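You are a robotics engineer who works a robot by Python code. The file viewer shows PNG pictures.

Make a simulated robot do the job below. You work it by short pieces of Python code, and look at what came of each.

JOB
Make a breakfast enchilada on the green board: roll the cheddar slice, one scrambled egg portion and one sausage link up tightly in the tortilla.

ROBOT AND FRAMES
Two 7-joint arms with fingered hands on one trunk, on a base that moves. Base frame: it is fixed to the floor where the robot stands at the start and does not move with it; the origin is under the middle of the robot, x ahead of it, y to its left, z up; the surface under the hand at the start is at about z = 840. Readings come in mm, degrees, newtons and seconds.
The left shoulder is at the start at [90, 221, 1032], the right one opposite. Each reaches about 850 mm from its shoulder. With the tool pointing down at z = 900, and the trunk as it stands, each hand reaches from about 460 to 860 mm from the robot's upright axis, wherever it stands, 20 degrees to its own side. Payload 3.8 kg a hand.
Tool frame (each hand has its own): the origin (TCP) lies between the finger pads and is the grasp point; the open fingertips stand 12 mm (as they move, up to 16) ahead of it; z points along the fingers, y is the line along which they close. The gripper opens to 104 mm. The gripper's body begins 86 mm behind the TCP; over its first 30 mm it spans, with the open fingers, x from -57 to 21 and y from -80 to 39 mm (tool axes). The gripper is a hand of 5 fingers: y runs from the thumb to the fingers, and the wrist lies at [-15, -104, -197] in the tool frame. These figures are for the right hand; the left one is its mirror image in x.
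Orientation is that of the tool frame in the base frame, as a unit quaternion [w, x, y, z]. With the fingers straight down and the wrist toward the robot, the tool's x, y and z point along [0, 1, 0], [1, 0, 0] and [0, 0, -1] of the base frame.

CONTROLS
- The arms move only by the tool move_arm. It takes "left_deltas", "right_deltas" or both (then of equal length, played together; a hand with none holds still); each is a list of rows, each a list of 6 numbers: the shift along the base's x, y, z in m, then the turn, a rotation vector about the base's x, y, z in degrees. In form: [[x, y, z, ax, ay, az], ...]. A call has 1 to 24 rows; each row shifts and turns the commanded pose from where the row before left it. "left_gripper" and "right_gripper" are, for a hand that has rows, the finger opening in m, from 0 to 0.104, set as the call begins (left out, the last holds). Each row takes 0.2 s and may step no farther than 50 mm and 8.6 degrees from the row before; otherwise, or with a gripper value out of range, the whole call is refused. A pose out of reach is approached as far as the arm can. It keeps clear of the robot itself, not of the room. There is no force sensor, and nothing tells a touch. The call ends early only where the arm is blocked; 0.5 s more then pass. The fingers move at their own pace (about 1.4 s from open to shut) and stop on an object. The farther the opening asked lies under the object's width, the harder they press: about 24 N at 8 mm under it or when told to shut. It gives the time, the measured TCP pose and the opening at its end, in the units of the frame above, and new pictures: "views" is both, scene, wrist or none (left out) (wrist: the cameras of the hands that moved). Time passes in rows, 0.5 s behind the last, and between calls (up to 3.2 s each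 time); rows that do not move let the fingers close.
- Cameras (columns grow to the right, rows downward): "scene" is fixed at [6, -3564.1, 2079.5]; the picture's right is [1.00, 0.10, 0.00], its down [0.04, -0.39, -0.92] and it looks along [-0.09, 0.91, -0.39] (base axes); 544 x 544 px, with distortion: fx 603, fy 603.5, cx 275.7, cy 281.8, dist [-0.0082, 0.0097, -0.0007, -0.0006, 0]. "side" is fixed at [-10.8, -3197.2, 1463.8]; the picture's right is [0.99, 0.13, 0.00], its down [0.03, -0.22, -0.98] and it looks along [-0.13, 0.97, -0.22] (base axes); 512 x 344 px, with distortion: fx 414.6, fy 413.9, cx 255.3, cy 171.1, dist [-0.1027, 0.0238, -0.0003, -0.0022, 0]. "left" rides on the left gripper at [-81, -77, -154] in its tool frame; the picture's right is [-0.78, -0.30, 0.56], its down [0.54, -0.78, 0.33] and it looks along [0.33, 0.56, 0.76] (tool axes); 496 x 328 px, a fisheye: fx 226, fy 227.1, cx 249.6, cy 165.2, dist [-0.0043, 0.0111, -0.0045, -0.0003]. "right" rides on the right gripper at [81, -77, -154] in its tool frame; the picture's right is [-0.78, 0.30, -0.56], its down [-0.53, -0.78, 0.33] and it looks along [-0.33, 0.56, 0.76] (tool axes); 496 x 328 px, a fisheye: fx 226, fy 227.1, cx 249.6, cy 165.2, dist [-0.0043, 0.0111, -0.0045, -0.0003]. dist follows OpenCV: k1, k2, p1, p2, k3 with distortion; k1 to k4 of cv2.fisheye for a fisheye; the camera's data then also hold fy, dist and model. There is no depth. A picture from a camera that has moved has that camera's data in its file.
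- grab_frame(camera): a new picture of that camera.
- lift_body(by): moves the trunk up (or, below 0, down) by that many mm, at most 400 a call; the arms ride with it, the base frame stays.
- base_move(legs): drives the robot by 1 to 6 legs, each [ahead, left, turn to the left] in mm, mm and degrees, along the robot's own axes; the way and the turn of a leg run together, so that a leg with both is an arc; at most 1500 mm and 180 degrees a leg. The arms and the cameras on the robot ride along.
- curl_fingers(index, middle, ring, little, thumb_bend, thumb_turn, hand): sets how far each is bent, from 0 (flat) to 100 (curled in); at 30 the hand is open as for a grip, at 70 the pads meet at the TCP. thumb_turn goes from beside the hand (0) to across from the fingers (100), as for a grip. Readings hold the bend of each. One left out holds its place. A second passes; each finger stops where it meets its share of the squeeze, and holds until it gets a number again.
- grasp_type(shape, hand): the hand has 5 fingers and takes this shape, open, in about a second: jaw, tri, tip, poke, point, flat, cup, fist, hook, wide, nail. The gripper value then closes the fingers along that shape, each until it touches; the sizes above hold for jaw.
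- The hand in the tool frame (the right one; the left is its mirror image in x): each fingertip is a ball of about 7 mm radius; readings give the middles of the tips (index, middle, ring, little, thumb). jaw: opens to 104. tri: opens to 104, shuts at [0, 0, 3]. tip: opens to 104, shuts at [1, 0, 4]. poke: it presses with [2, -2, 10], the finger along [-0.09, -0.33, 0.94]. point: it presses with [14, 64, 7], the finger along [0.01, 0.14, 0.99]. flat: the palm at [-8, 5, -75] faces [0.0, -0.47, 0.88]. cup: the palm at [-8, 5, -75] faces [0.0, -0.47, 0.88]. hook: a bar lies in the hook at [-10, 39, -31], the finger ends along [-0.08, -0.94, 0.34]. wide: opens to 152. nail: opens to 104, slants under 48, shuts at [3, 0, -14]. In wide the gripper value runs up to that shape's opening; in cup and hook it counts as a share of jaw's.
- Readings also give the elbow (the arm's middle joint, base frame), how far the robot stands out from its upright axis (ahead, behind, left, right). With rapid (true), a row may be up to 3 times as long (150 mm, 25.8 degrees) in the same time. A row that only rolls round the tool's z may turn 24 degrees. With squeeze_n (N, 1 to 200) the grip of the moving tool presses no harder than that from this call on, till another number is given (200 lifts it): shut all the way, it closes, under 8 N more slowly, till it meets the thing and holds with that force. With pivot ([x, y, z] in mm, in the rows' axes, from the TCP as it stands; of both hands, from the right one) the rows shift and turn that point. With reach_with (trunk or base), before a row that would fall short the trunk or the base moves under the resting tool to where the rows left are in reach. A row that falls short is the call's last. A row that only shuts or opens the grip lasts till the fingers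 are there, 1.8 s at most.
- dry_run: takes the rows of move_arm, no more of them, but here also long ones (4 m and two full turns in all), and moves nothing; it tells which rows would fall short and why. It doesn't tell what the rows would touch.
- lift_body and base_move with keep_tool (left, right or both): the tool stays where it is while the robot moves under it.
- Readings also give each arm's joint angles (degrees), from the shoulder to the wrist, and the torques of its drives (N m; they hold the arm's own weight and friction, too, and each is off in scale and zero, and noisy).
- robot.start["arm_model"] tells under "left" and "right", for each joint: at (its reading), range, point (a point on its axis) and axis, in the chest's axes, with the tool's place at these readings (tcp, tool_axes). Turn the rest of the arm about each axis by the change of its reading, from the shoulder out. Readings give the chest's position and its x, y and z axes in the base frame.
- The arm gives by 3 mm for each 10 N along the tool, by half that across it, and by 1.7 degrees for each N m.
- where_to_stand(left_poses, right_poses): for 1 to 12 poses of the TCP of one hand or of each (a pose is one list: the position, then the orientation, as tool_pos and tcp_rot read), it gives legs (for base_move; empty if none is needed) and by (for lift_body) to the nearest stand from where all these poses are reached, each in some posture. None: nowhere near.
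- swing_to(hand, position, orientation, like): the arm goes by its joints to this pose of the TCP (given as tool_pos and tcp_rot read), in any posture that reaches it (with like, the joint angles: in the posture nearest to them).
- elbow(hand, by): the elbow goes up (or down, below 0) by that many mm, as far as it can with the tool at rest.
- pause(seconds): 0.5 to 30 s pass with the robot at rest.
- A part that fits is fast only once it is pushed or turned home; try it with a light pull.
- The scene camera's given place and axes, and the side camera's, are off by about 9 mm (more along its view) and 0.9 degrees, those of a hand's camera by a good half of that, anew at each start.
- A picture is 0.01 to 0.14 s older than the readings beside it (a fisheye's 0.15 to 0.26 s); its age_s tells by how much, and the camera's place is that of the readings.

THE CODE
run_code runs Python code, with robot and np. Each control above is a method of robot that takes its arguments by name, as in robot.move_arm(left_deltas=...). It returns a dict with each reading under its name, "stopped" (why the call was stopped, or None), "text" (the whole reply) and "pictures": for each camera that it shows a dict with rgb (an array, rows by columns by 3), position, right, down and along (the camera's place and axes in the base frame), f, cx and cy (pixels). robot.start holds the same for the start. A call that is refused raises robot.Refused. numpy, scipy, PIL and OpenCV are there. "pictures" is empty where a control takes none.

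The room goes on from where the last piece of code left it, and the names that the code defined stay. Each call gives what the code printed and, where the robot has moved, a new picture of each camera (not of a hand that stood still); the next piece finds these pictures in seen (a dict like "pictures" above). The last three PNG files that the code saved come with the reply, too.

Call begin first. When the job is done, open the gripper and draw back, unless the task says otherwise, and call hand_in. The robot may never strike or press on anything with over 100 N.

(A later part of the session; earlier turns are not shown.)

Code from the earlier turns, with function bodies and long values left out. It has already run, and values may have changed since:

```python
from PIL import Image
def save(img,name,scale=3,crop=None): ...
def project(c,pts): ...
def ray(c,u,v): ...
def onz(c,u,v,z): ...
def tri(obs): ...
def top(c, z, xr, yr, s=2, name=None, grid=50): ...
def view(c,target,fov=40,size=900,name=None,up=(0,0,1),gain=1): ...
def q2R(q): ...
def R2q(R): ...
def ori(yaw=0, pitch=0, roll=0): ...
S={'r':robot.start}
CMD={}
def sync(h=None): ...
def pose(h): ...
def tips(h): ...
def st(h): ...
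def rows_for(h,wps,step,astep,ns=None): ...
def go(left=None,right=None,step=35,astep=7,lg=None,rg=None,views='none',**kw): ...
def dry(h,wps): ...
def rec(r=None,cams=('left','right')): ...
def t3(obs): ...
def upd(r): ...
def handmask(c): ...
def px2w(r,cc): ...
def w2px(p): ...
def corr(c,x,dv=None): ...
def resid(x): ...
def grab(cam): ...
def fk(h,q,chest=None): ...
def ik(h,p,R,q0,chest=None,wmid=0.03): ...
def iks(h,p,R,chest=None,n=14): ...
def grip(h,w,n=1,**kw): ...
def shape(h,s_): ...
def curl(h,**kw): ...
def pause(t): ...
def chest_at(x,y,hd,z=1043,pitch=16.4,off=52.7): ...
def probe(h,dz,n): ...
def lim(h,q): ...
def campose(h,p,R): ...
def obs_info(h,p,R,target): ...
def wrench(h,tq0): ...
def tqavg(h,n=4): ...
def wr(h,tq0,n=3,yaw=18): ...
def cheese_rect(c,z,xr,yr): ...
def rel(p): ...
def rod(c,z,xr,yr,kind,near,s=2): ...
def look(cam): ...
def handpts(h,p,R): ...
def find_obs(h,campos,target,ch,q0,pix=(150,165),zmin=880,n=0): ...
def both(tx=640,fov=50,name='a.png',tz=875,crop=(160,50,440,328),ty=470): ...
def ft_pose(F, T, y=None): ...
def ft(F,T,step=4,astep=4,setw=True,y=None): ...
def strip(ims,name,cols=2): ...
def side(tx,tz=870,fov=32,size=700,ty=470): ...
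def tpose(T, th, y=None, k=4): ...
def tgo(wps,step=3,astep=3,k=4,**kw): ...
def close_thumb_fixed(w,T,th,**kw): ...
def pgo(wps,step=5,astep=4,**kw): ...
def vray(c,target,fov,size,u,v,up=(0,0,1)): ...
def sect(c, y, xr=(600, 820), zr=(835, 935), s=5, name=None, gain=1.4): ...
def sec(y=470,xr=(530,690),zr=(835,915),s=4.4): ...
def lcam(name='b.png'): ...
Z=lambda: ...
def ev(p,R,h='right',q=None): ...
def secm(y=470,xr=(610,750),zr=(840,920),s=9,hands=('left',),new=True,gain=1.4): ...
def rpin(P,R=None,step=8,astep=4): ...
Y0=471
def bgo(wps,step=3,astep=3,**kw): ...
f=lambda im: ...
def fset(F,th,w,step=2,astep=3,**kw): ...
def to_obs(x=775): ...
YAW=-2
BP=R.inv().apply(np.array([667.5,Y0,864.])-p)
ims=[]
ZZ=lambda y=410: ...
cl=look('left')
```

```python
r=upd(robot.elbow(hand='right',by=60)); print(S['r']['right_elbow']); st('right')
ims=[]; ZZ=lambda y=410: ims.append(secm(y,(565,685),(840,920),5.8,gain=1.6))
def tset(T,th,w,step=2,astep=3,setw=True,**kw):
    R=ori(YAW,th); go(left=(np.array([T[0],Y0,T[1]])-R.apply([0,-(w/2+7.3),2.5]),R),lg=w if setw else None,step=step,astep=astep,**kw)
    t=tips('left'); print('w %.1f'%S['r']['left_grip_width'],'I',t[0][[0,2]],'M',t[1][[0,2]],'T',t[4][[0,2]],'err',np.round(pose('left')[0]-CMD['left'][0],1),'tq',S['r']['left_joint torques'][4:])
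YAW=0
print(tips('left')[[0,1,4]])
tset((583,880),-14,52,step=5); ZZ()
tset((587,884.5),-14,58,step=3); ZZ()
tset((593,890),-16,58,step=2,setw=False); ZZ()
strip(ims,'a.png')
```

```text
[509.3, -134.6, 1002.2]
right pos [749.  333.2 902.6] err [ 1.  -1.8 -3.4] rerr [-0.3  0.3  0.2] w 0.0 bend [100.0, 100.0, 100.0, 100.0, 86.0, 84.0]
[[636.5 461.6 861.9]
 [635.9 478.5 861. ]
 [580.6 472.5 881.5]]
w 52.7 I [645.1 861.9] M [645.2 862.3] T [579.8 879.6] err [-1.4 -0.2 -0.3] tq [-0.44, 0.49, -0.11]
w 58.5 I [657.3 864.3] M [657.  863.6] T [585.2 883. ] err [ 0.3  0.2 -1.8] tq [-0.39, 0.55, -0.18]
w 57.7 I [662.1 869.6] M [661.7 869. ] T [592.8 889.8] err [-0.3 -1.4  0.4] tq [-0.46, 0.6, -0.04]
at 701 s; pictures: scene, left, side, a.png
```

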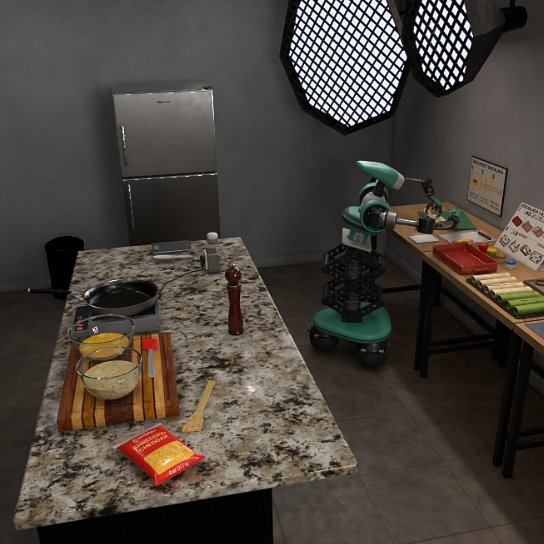

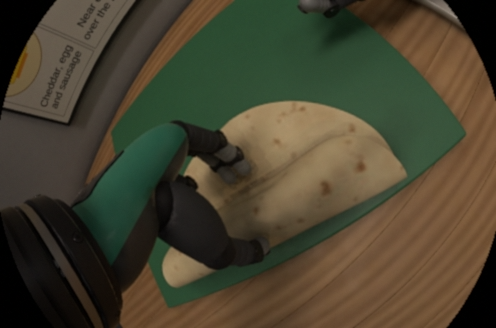

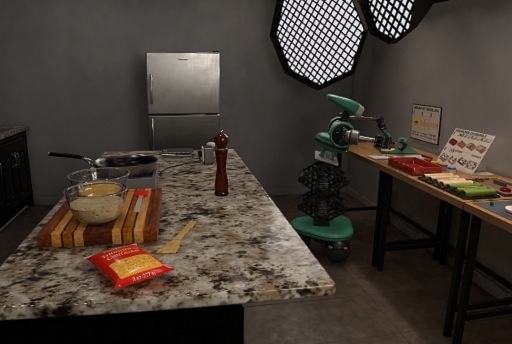

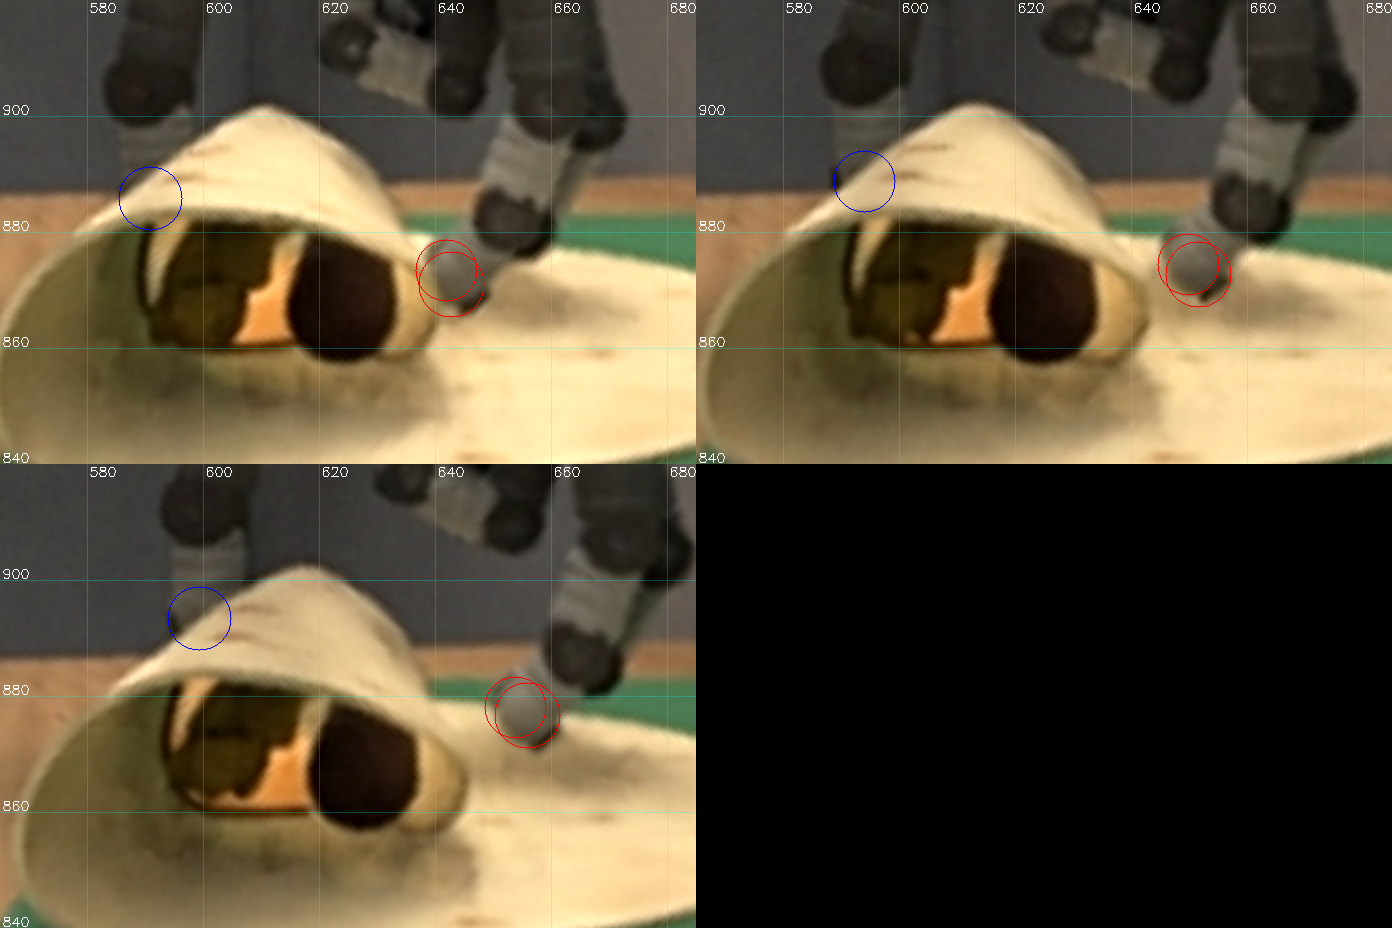

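```python
ims=[]; ZZ=lambda y=410: ims.append(secm(y,(575,695),(840,920),5.8,gain=1.6))
tset((599,893.5),-18,58,setw=False); ZZ()
tset((606,897),-20,58,setw=False); ZZ()
strip(ims,'a.png')
```

```text
w 58.3 I [666.9 870.3] M [666.5 869.7] T [597.3 892.8] err [-0.7 -1.   0. ] tq [-0.49, 0.43, -0.07]
w 58.5 I [674.2 872.4] M [673.8 871.9] T [604.7 898.1] err [ 0.4 -1.   1. ] tq [-0.46, 0.45, -0.08]
at 706 s; pictures: scene, left, side, a.png
```

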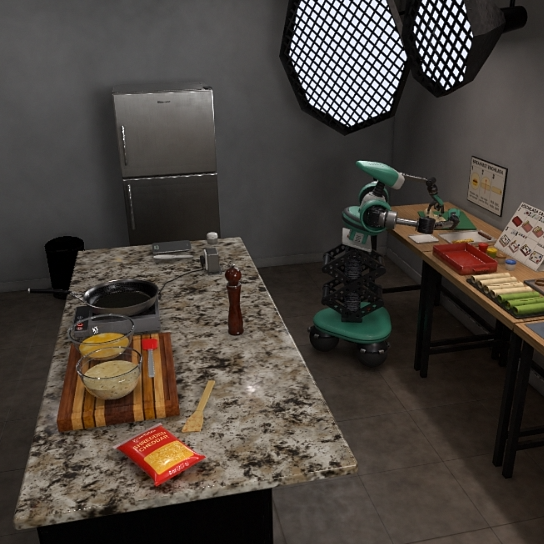

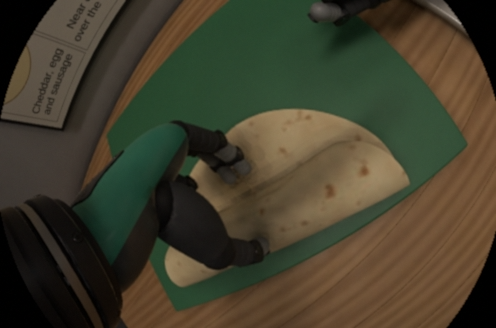

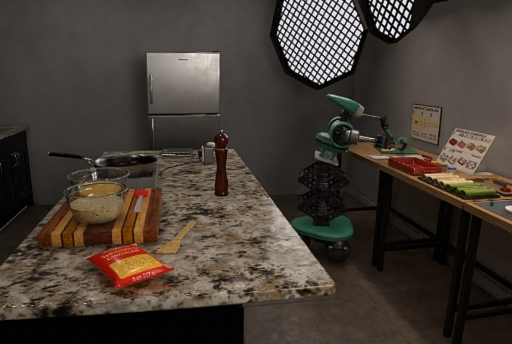

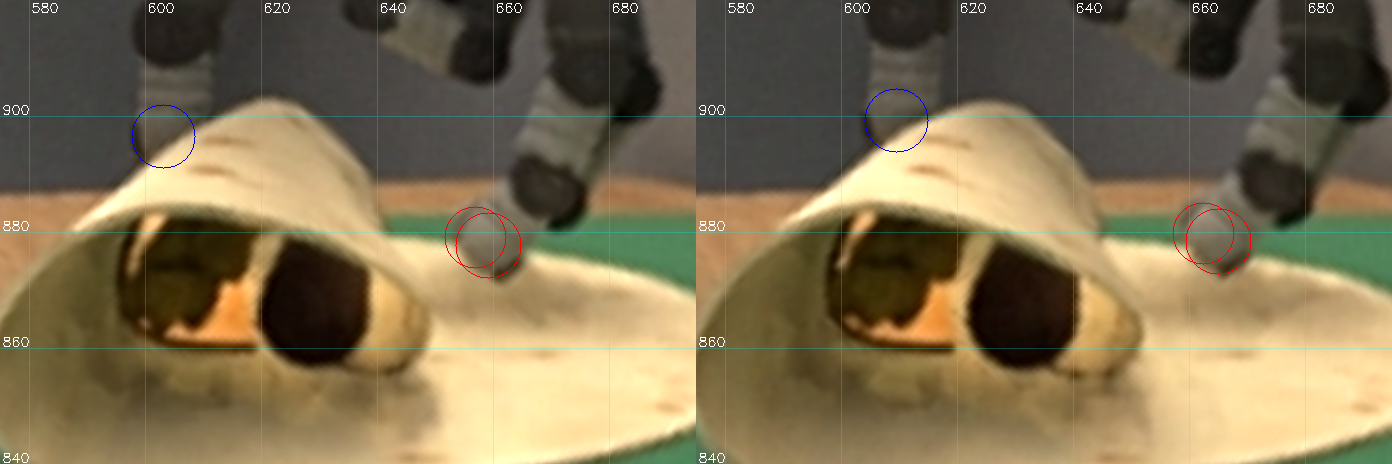

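```python
ims=[]
tset((613,897),-21,58,setw=False); ZZ()
tset((621,899),-22,58,setw=False); ZZ()
strip(ims,'a.png'); cl=look('left'); top(cl,870,(560,760),(330,620),4,'b.png',grid=20)
```

```text
w 57.4 I [679.8 871.1] M [679.4 870.5] T [612.1 897.2] err [-0.5 -0.1  0.9] tq [-0.44, 0.63, -0.05]
w 57.4 I [688.4 871. ] M [688.  870.4] T [622.5 899.6] err [ 0.6  0.2 -0.1] tq [-0.31, 0.47, -0.14]
at 710 s; pictures: scene, left, side, a.png, b.png
```

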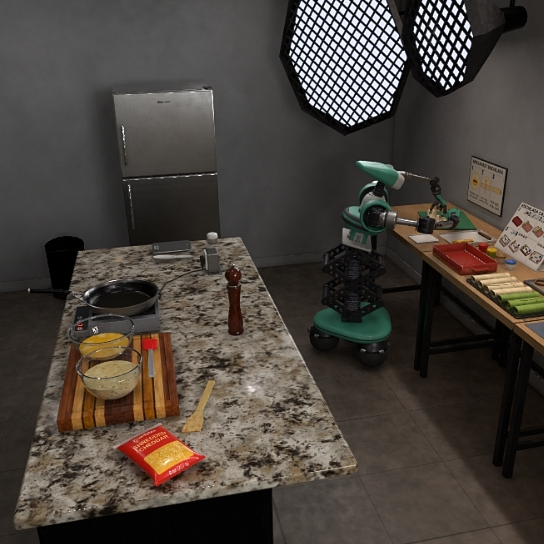

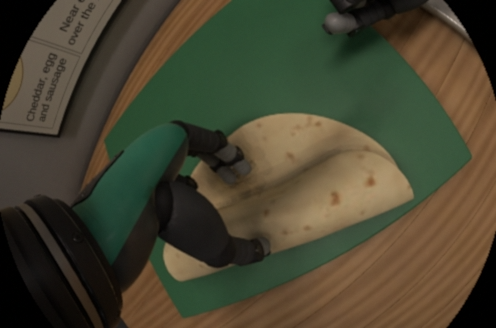

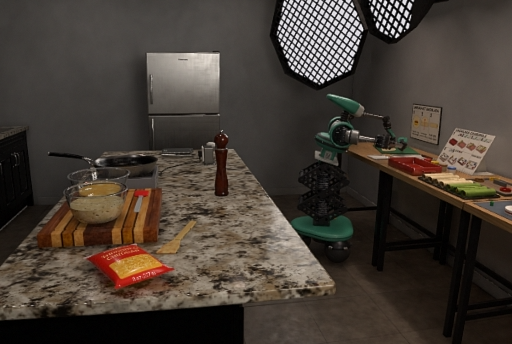

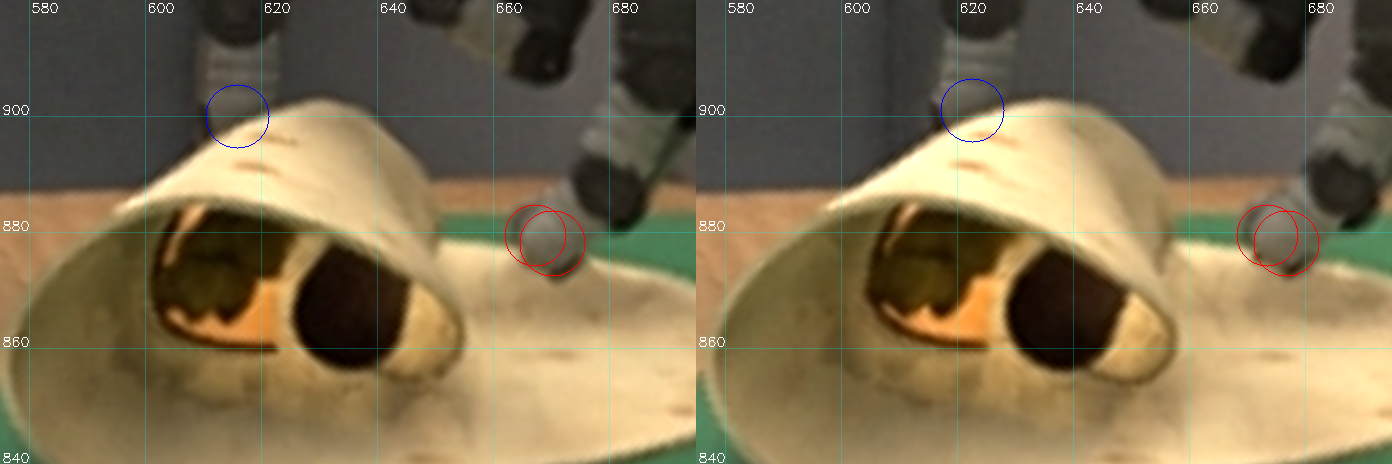

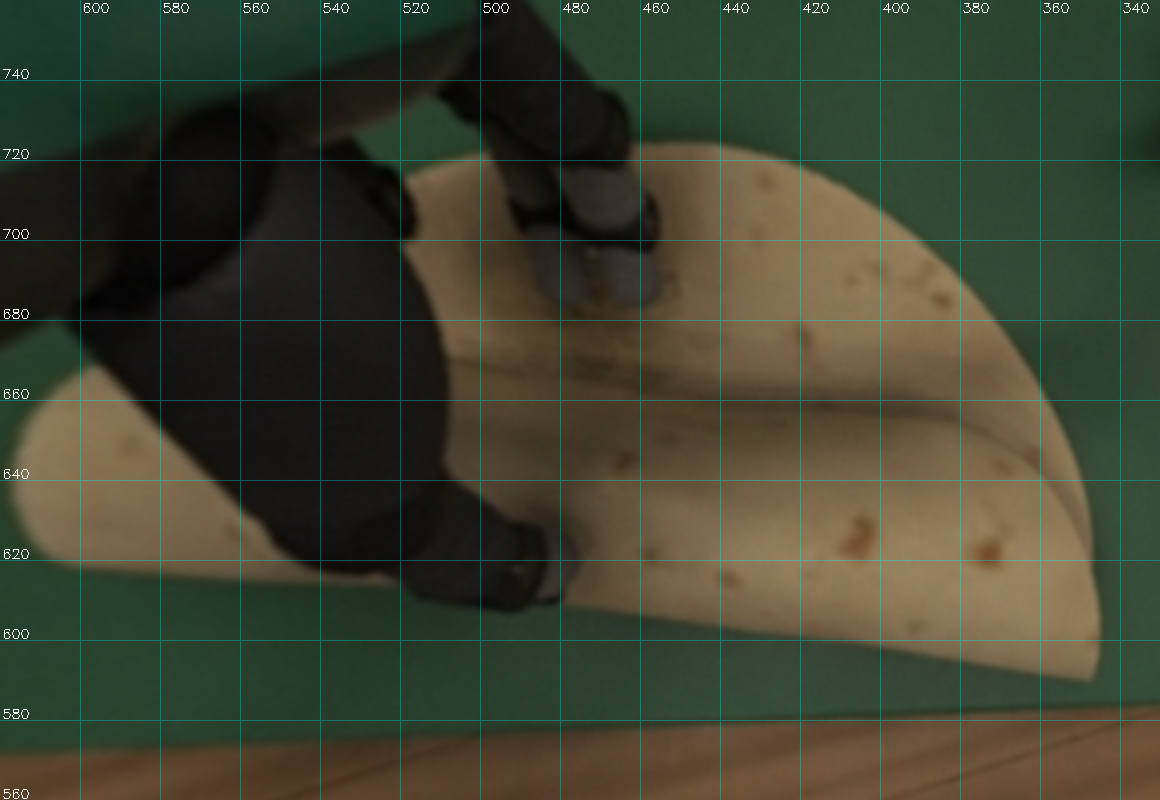

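```python
ims=[]; ZZ=lambda y=410: ims.append(secm(y,(590,710),(840,920),5.8,gain=1.6))
YAW=-2; Y0=470; tset((630,901.5),-23,58,setw=False); ZZ()
YAW=-4; Y0=469; tset((640,903),-24,58,setw=False); ZZ()
strip(ims,'a.png'); cl=look('left'); top(cl,870,(560,760),(330,620),4,'b.png',grid=20)
```

```text
w 57.4 I [696.5 872.9] M [696.6 872.3] T [630.6 901.7] err [ 0.4 -1.1  0.4] tq [-0.19, 0.42, -0.19]
w 57.5 I [705.5 873.2] M [706.2 872.5] T [640.5 903.1] err [0.4 0.3 0.3] tq [-0.23, 0.39, -0.13]
at 715 s; pictures: scene, left, side, a.png, b.png
```

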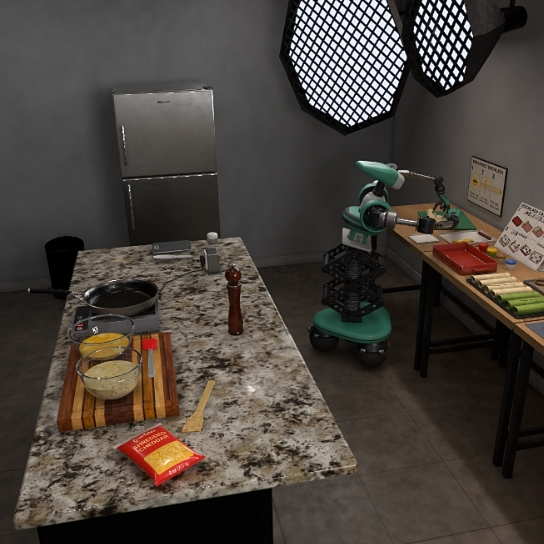

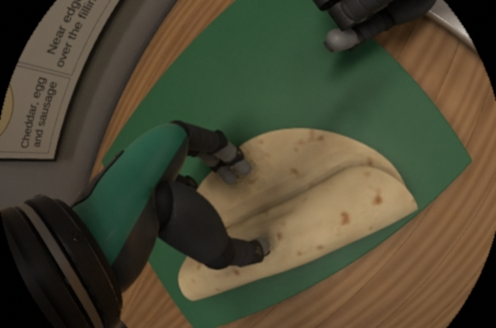

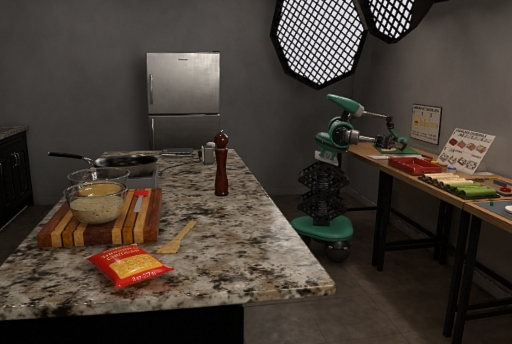

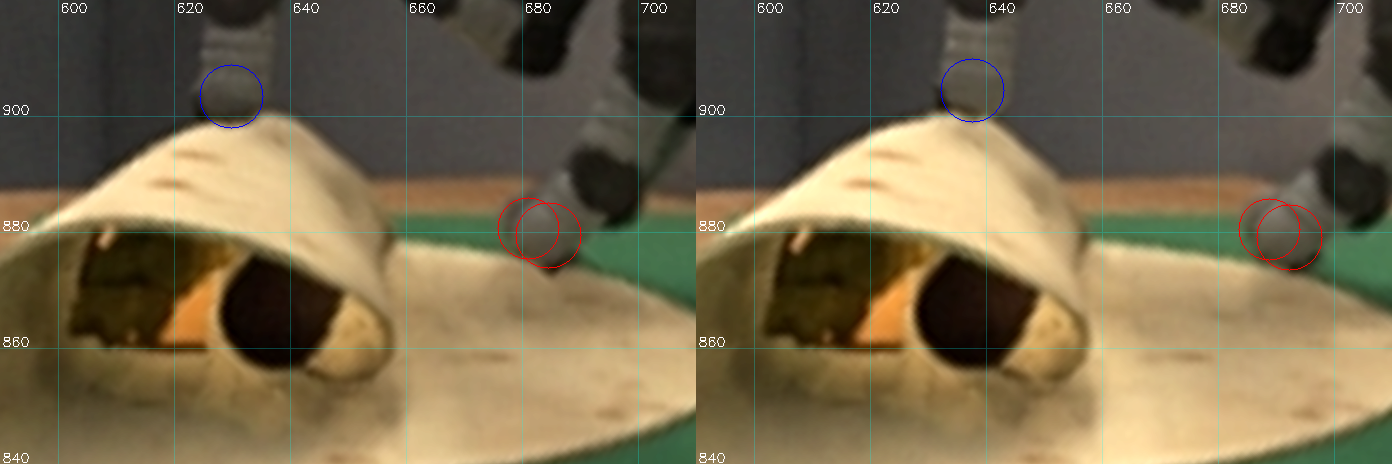

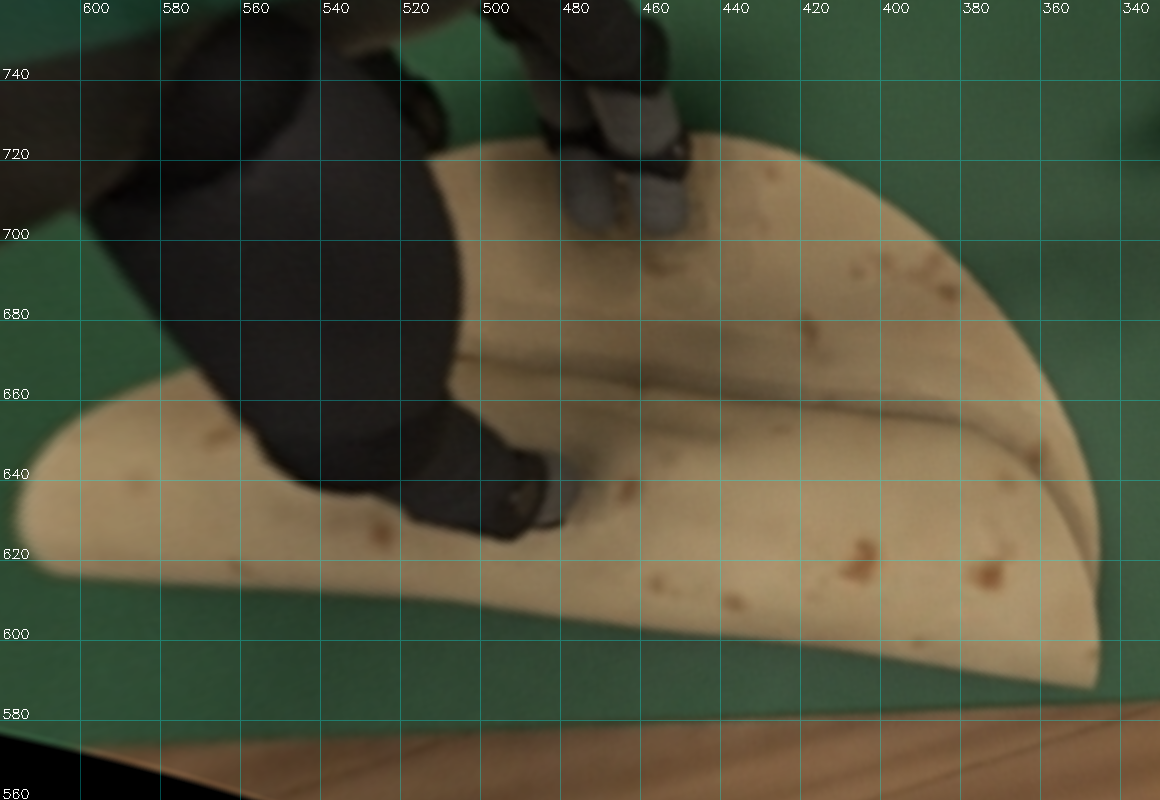

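```python
YAW=-6; Y0=469
tset((625,925),-12,58,step=8,setw=False)
r=upd(robot.base_move(legs=[[-36,0,0]],keep_tool='both')); print(r['stopped'],S['r']['robot x, y, heading']); st('left'); st('right'); print(S['r']['right_elbow'])
cl=look('left'); top(cl,865,(560,760),(330,620),4,'b.png',grid=20)
ft((644,925),(589,890),step=8); print(S['r']['left_joint angles'],S['r']['left_elbow'])
Image.fromarray(secm(470,(570,700),(835,925),10,gain=1.5)).save('a.png')
```

```text
w 57.5 I [692.7 909.7] M [694.2 909.1] T [623.6 926. ] err [-1.5 -0.1  0.8] tq [-0.34, 0.61, -0.16]
None [94.3, 126.7, -0.4]
left pos [662.2 464.2 920. ] err [ 1.4 -1.   0.1] rerr [-0.4  0.3  0. ] w 57.5 bend [47.0, 48.0, 95.0, 96.0, 49.0, 100.0]
right pos [749.5 332.6 901.3] err [ 1.5 -2.4 -4.7] rerr [-0.3  0.3  0.2] w 0.0 bend [100.0, 100.0, 100.0, 100.0, 86.0, 84.0]
[475.5, -106.9, 1005.9]
th 33.8 w 50.6/49.5 I [643.4 926.5] M [645.  926.2] T [589.6 891.5] dz 1.8 tq [-0.49, 1.03, -0.05]
[-11.9, 52.7, 39.4, 136.8, 50.8, -48.0, 18.2] [136.1, 589.8, 880.0]
at 722 s; pictures: scene, left, side, b.png, a.png
```

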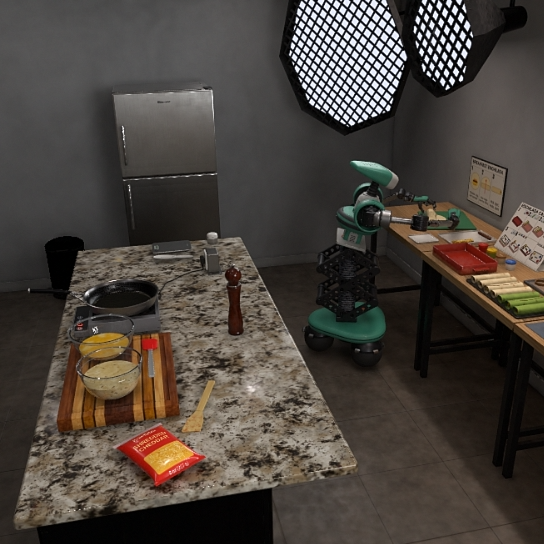

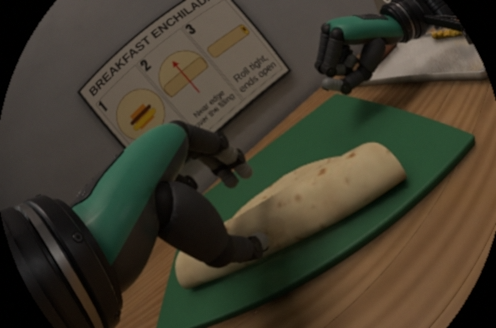

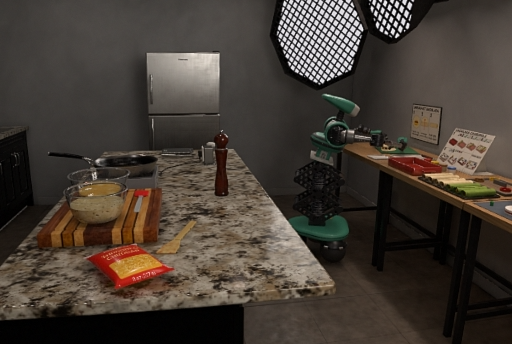

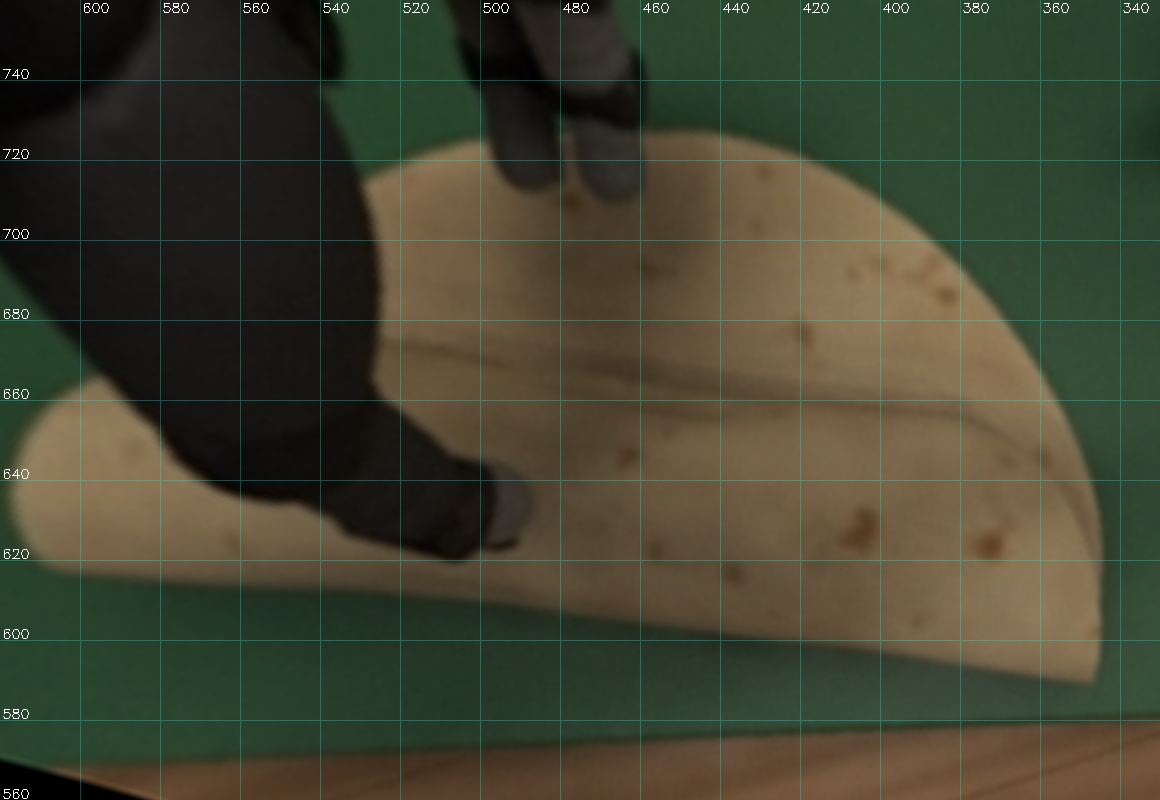

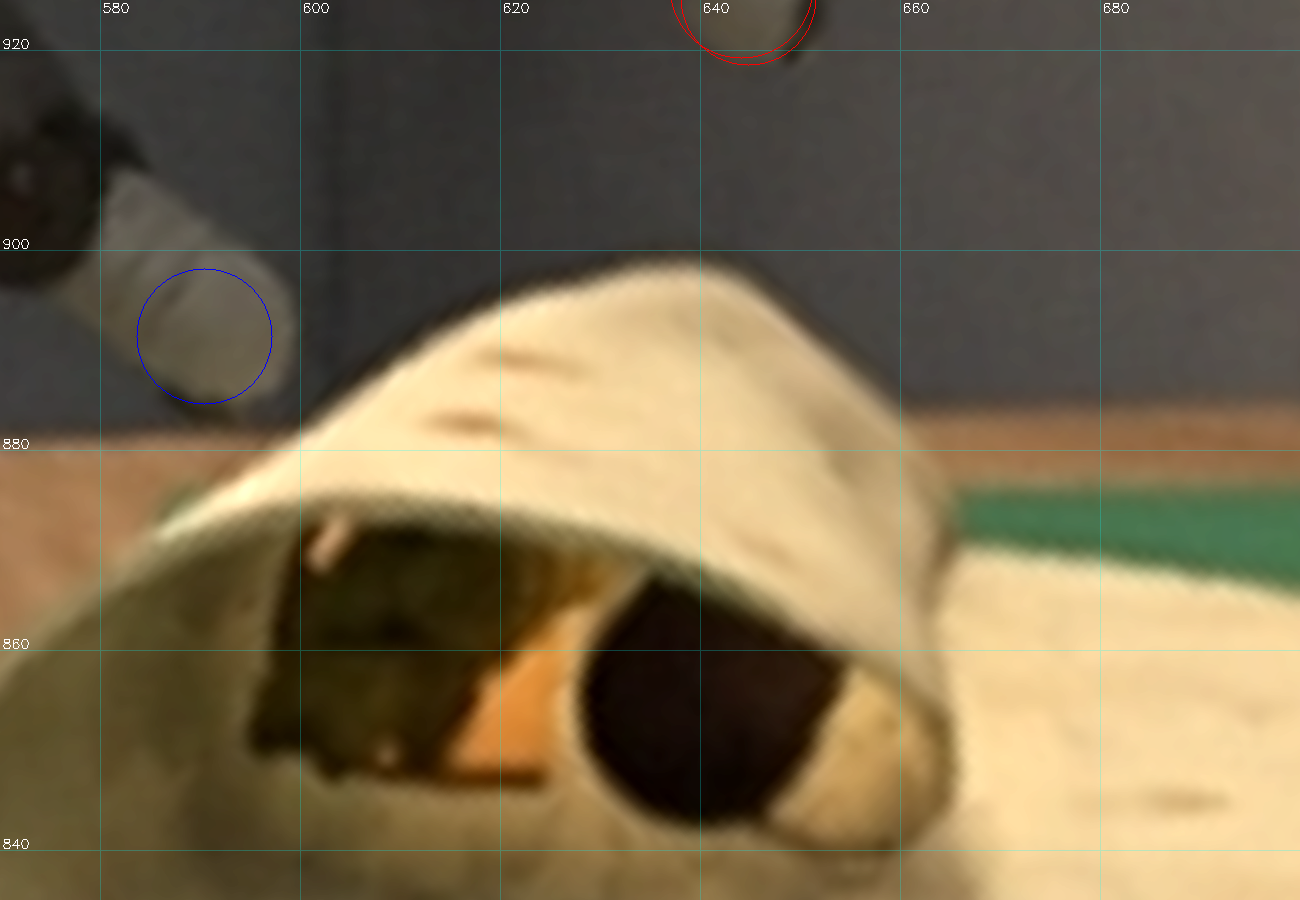

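```python
ims=[]; ZZ=lambda y=440: ims.append(secm(y,(575,695),(840,920),5.8,gain=1.6))
ft((647,905),(591,872),step=5)
ft((650,893),(594,862),step=3); ZZ()
ft((647,888),(599,861.5),step=2); ZZ()
grip('left',25,squeeze_n=3); pause(0.6); st('left'); print(tips('left')[[0,1,4]]); ZZ()
strip(ims,'a.png'); save(grab('left'),'b.png',3.5,(130,50,440,328)); print(S['r']['left_joint angles'],S['r']['left_elbow'])
```

```text
th 31.8 w 50.4/49.5 I [645.5 904.9] M [647.  904.7] T [590.4 871.9] dz 0.2 tq [-0.48, 0.92, -0.06]
th 30.3 w 49.4/49.5 I [650.  893.9] M [651.6 893.6] T [594.1 862.3] dz 0.9 tq [-0.49, 1.04, -0.11]
th 30.5 w 40.2/42.4 I [646.4 888.6] M [647.4 889.2] T [599.2 862.8] dz 0.4 tq [-0.31, 0.83, -0.11]
left pos [621.  470.7 879.1] err [-0.5 -1.   1.6] rerr [-0.5  0.2 -0. ] w 39.1 bend [56.0, 55.0, 99.0, 99.0, 54.0, 100.0]
[[643.5 459.  889.4]
 [646.4 476.5 888.8]
 [599.5 472.3 863. ]]
[-11.5, 53.9, 34.5, 134.1, 48.7, -47.2, 19.1] [138.2, 589.8, 883.4]
at 729 s; pictures: scene, left, side, a.png, b.png
```

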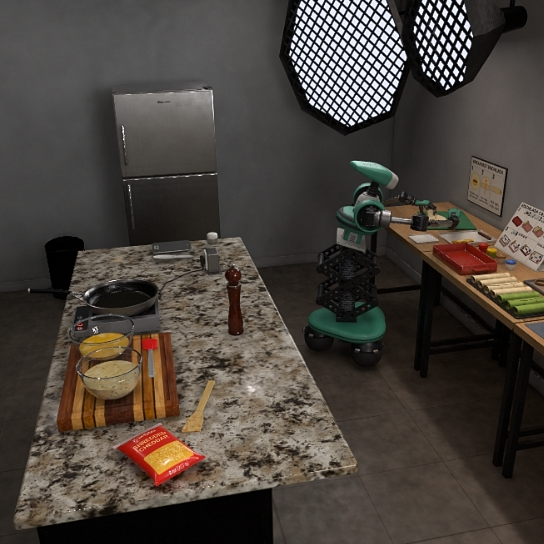

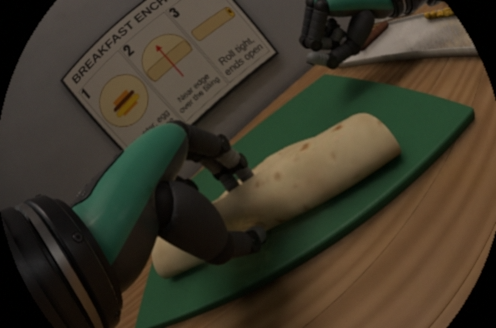

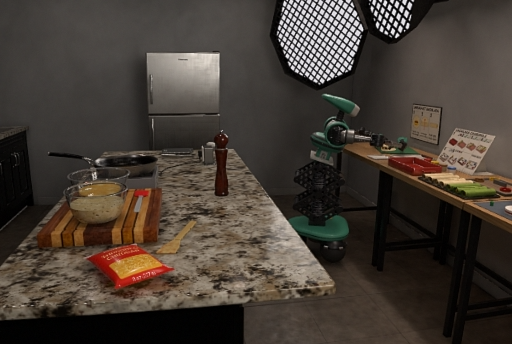

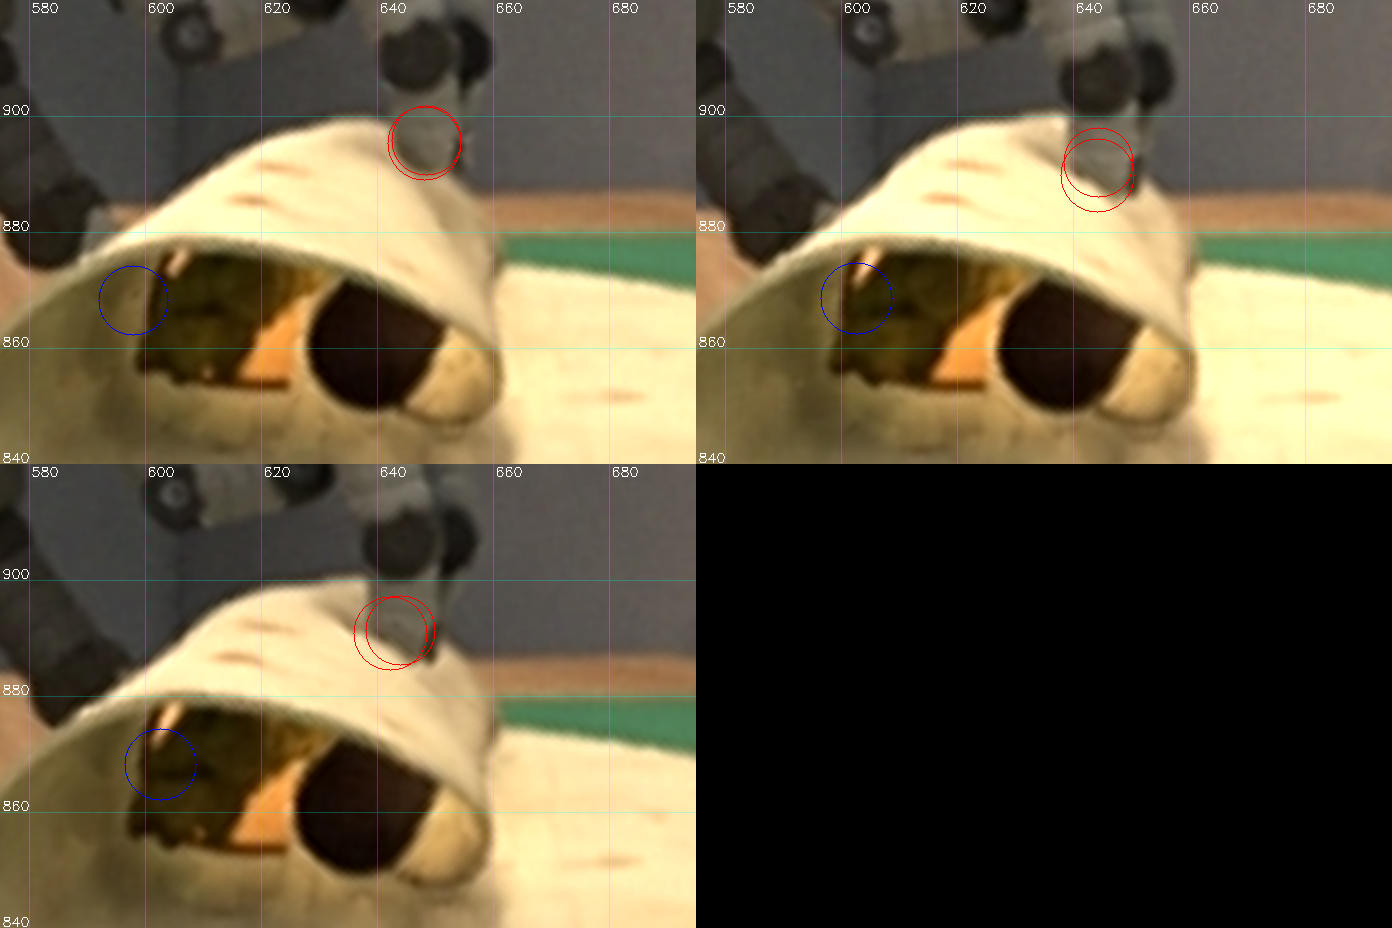

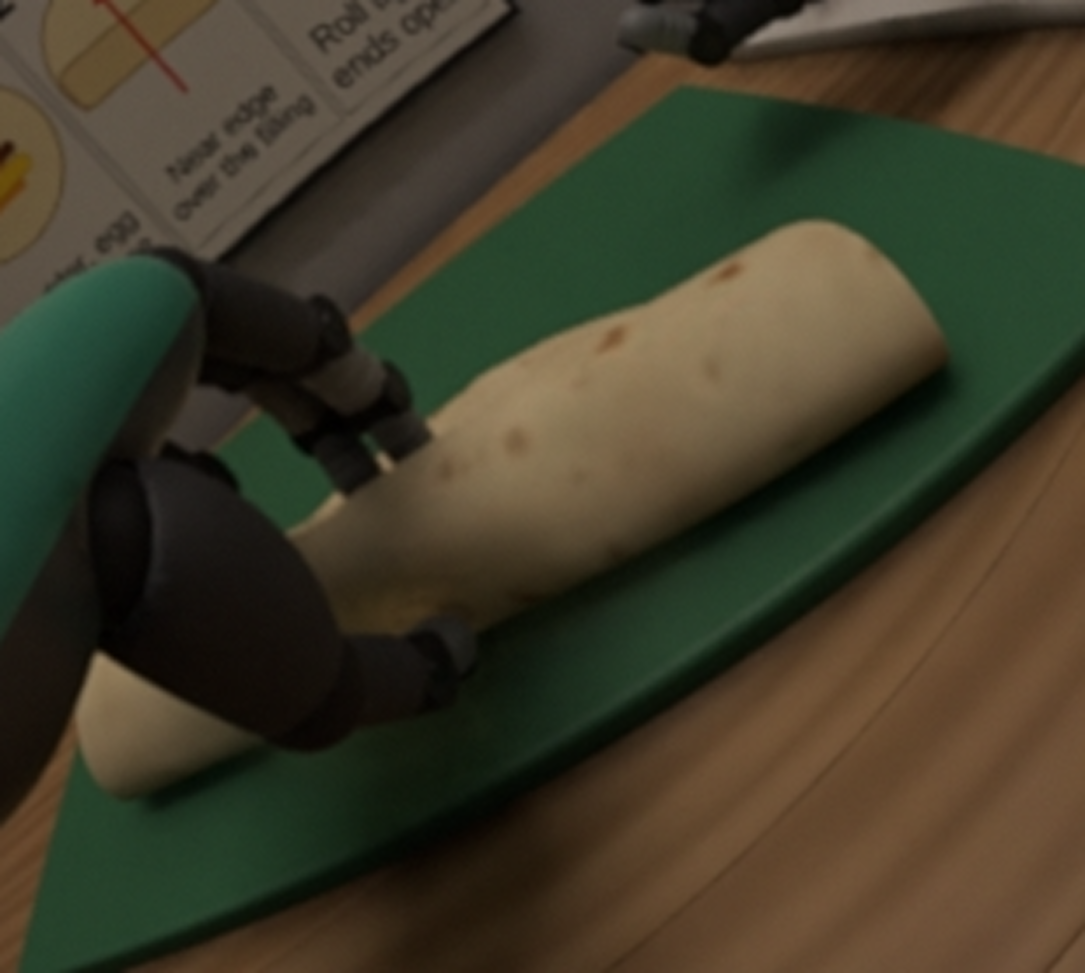

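```python
def setpivot(x,z):
    global BP,X0,Z0,TH0
    p,R=CMD['left']; BP=R.inv().apply(np.array([x,Y0,z])-p); X0,Z0=x,z
    zt=R.apply([0,0,1]); TH0=np.degrees(np.arctan2(np.hypot(zt[0],zt[1])*np.sign(zt[0]),-zt[2])); print(BP,TH0)
def rollto(ths,r=12.5,dz=0,**kw):
    bgo([(X0+r*np.radians(TH0-t),Z0+dz,t) for t in ths],step=3,astep=3,**kw)
setpivot(642,864)
ims=[]; ZZ=lambda y=440: ims.append(secm(y,(590,710),(840,920),5.8,gain=1.6))
rollto([22,15]); ZZ()
rollto([7,0]); ZZ()
strip(ims,'a.png')
```

```text
[-0.5 11.  22.2] 30.47003023424893
w 37.7 I [653.4 885.8] M [656.  887.6] T [605.1 874. ] err [ 0.8 -0.8  1.2] tq [-0.64, 0.58, -0.1] q2 72.4
w 37.6 I [662.3 883.7] M [664.1 885.3] T [612.5 886.5] err [ 1.5 -0.8  1.9] tq [-0.33, 0.18, -0.13] q2 100.1
at 733 s; pictures: scene, left, side, a.png
```

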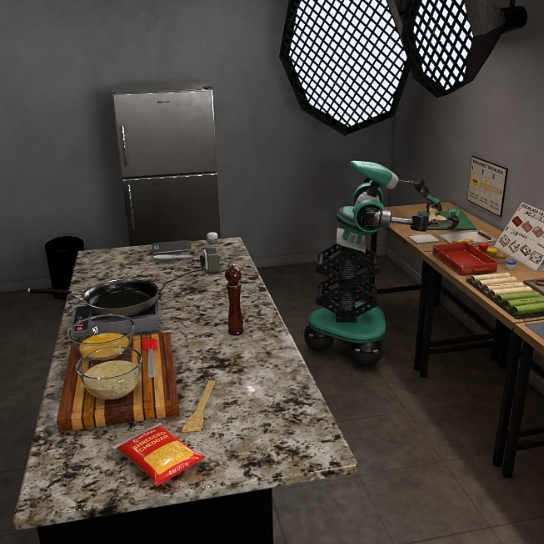

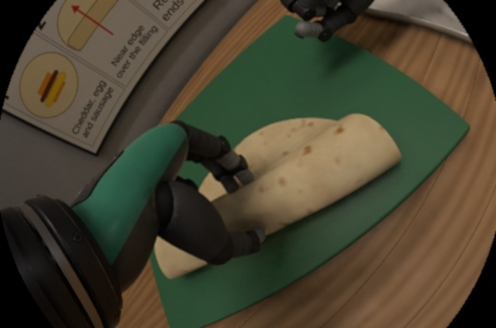

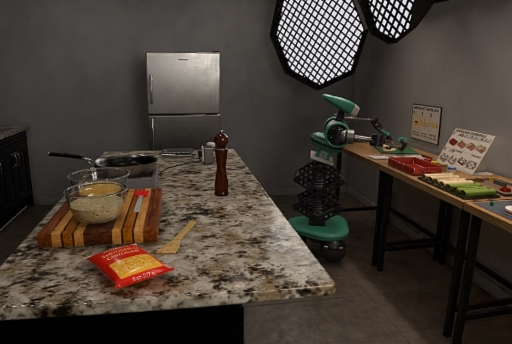

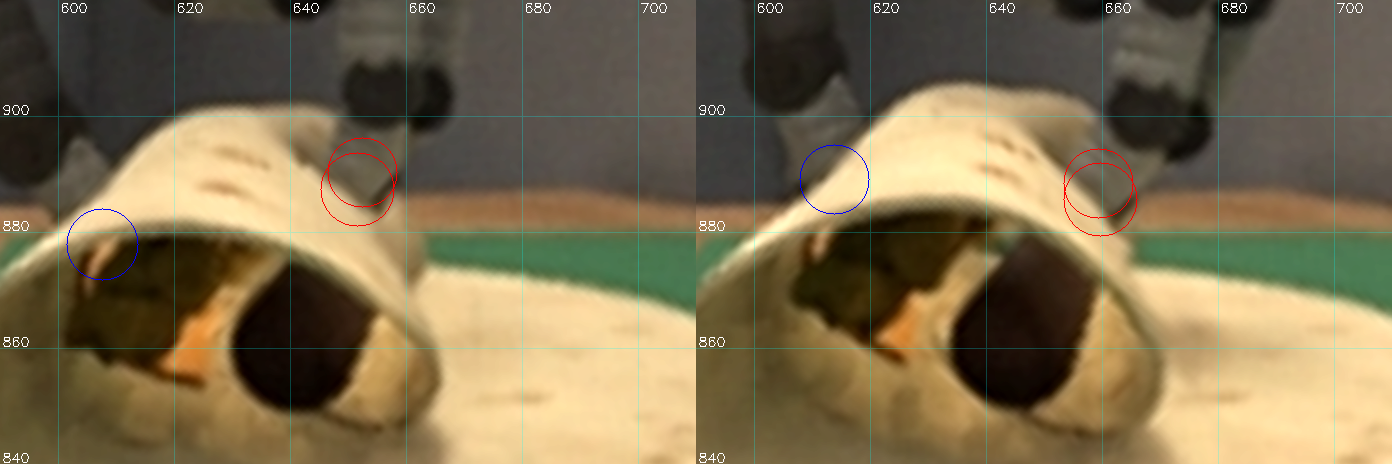

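```python
ims=[]; ZZ=lambda y=440: ims.append(secm(y,(595,715),(840,920),5.8,gain=1.6))
rollto([-8,-15],dz=1); ZZ()
rollto([-23,-30],dz=1); ZZ()
strip(ims,'a.png'); cl=look('left'); top(cl,870,(580,780),(330,620),4,'b.png',grid=20); print(cl['position'])
```

```text
w 29.4 I [666.4 882.7] M [668.8 883.6] T [623.5 895.1] err [ 1.4 -0.7  3. ] tq [-0.37, 0.16, -0.17] q2 118.4
w 28.8 I [671.6 880.7] M [674.7 880.4] T [636.2 903. ] err [ 1.7 -1.   3.2] tq [-0.43, -0.05, -0.21] q2 131.6
[ 660.8  385.4 1064.2]
at 738 s; pictures: scene, left, side, a.png, b.png
```

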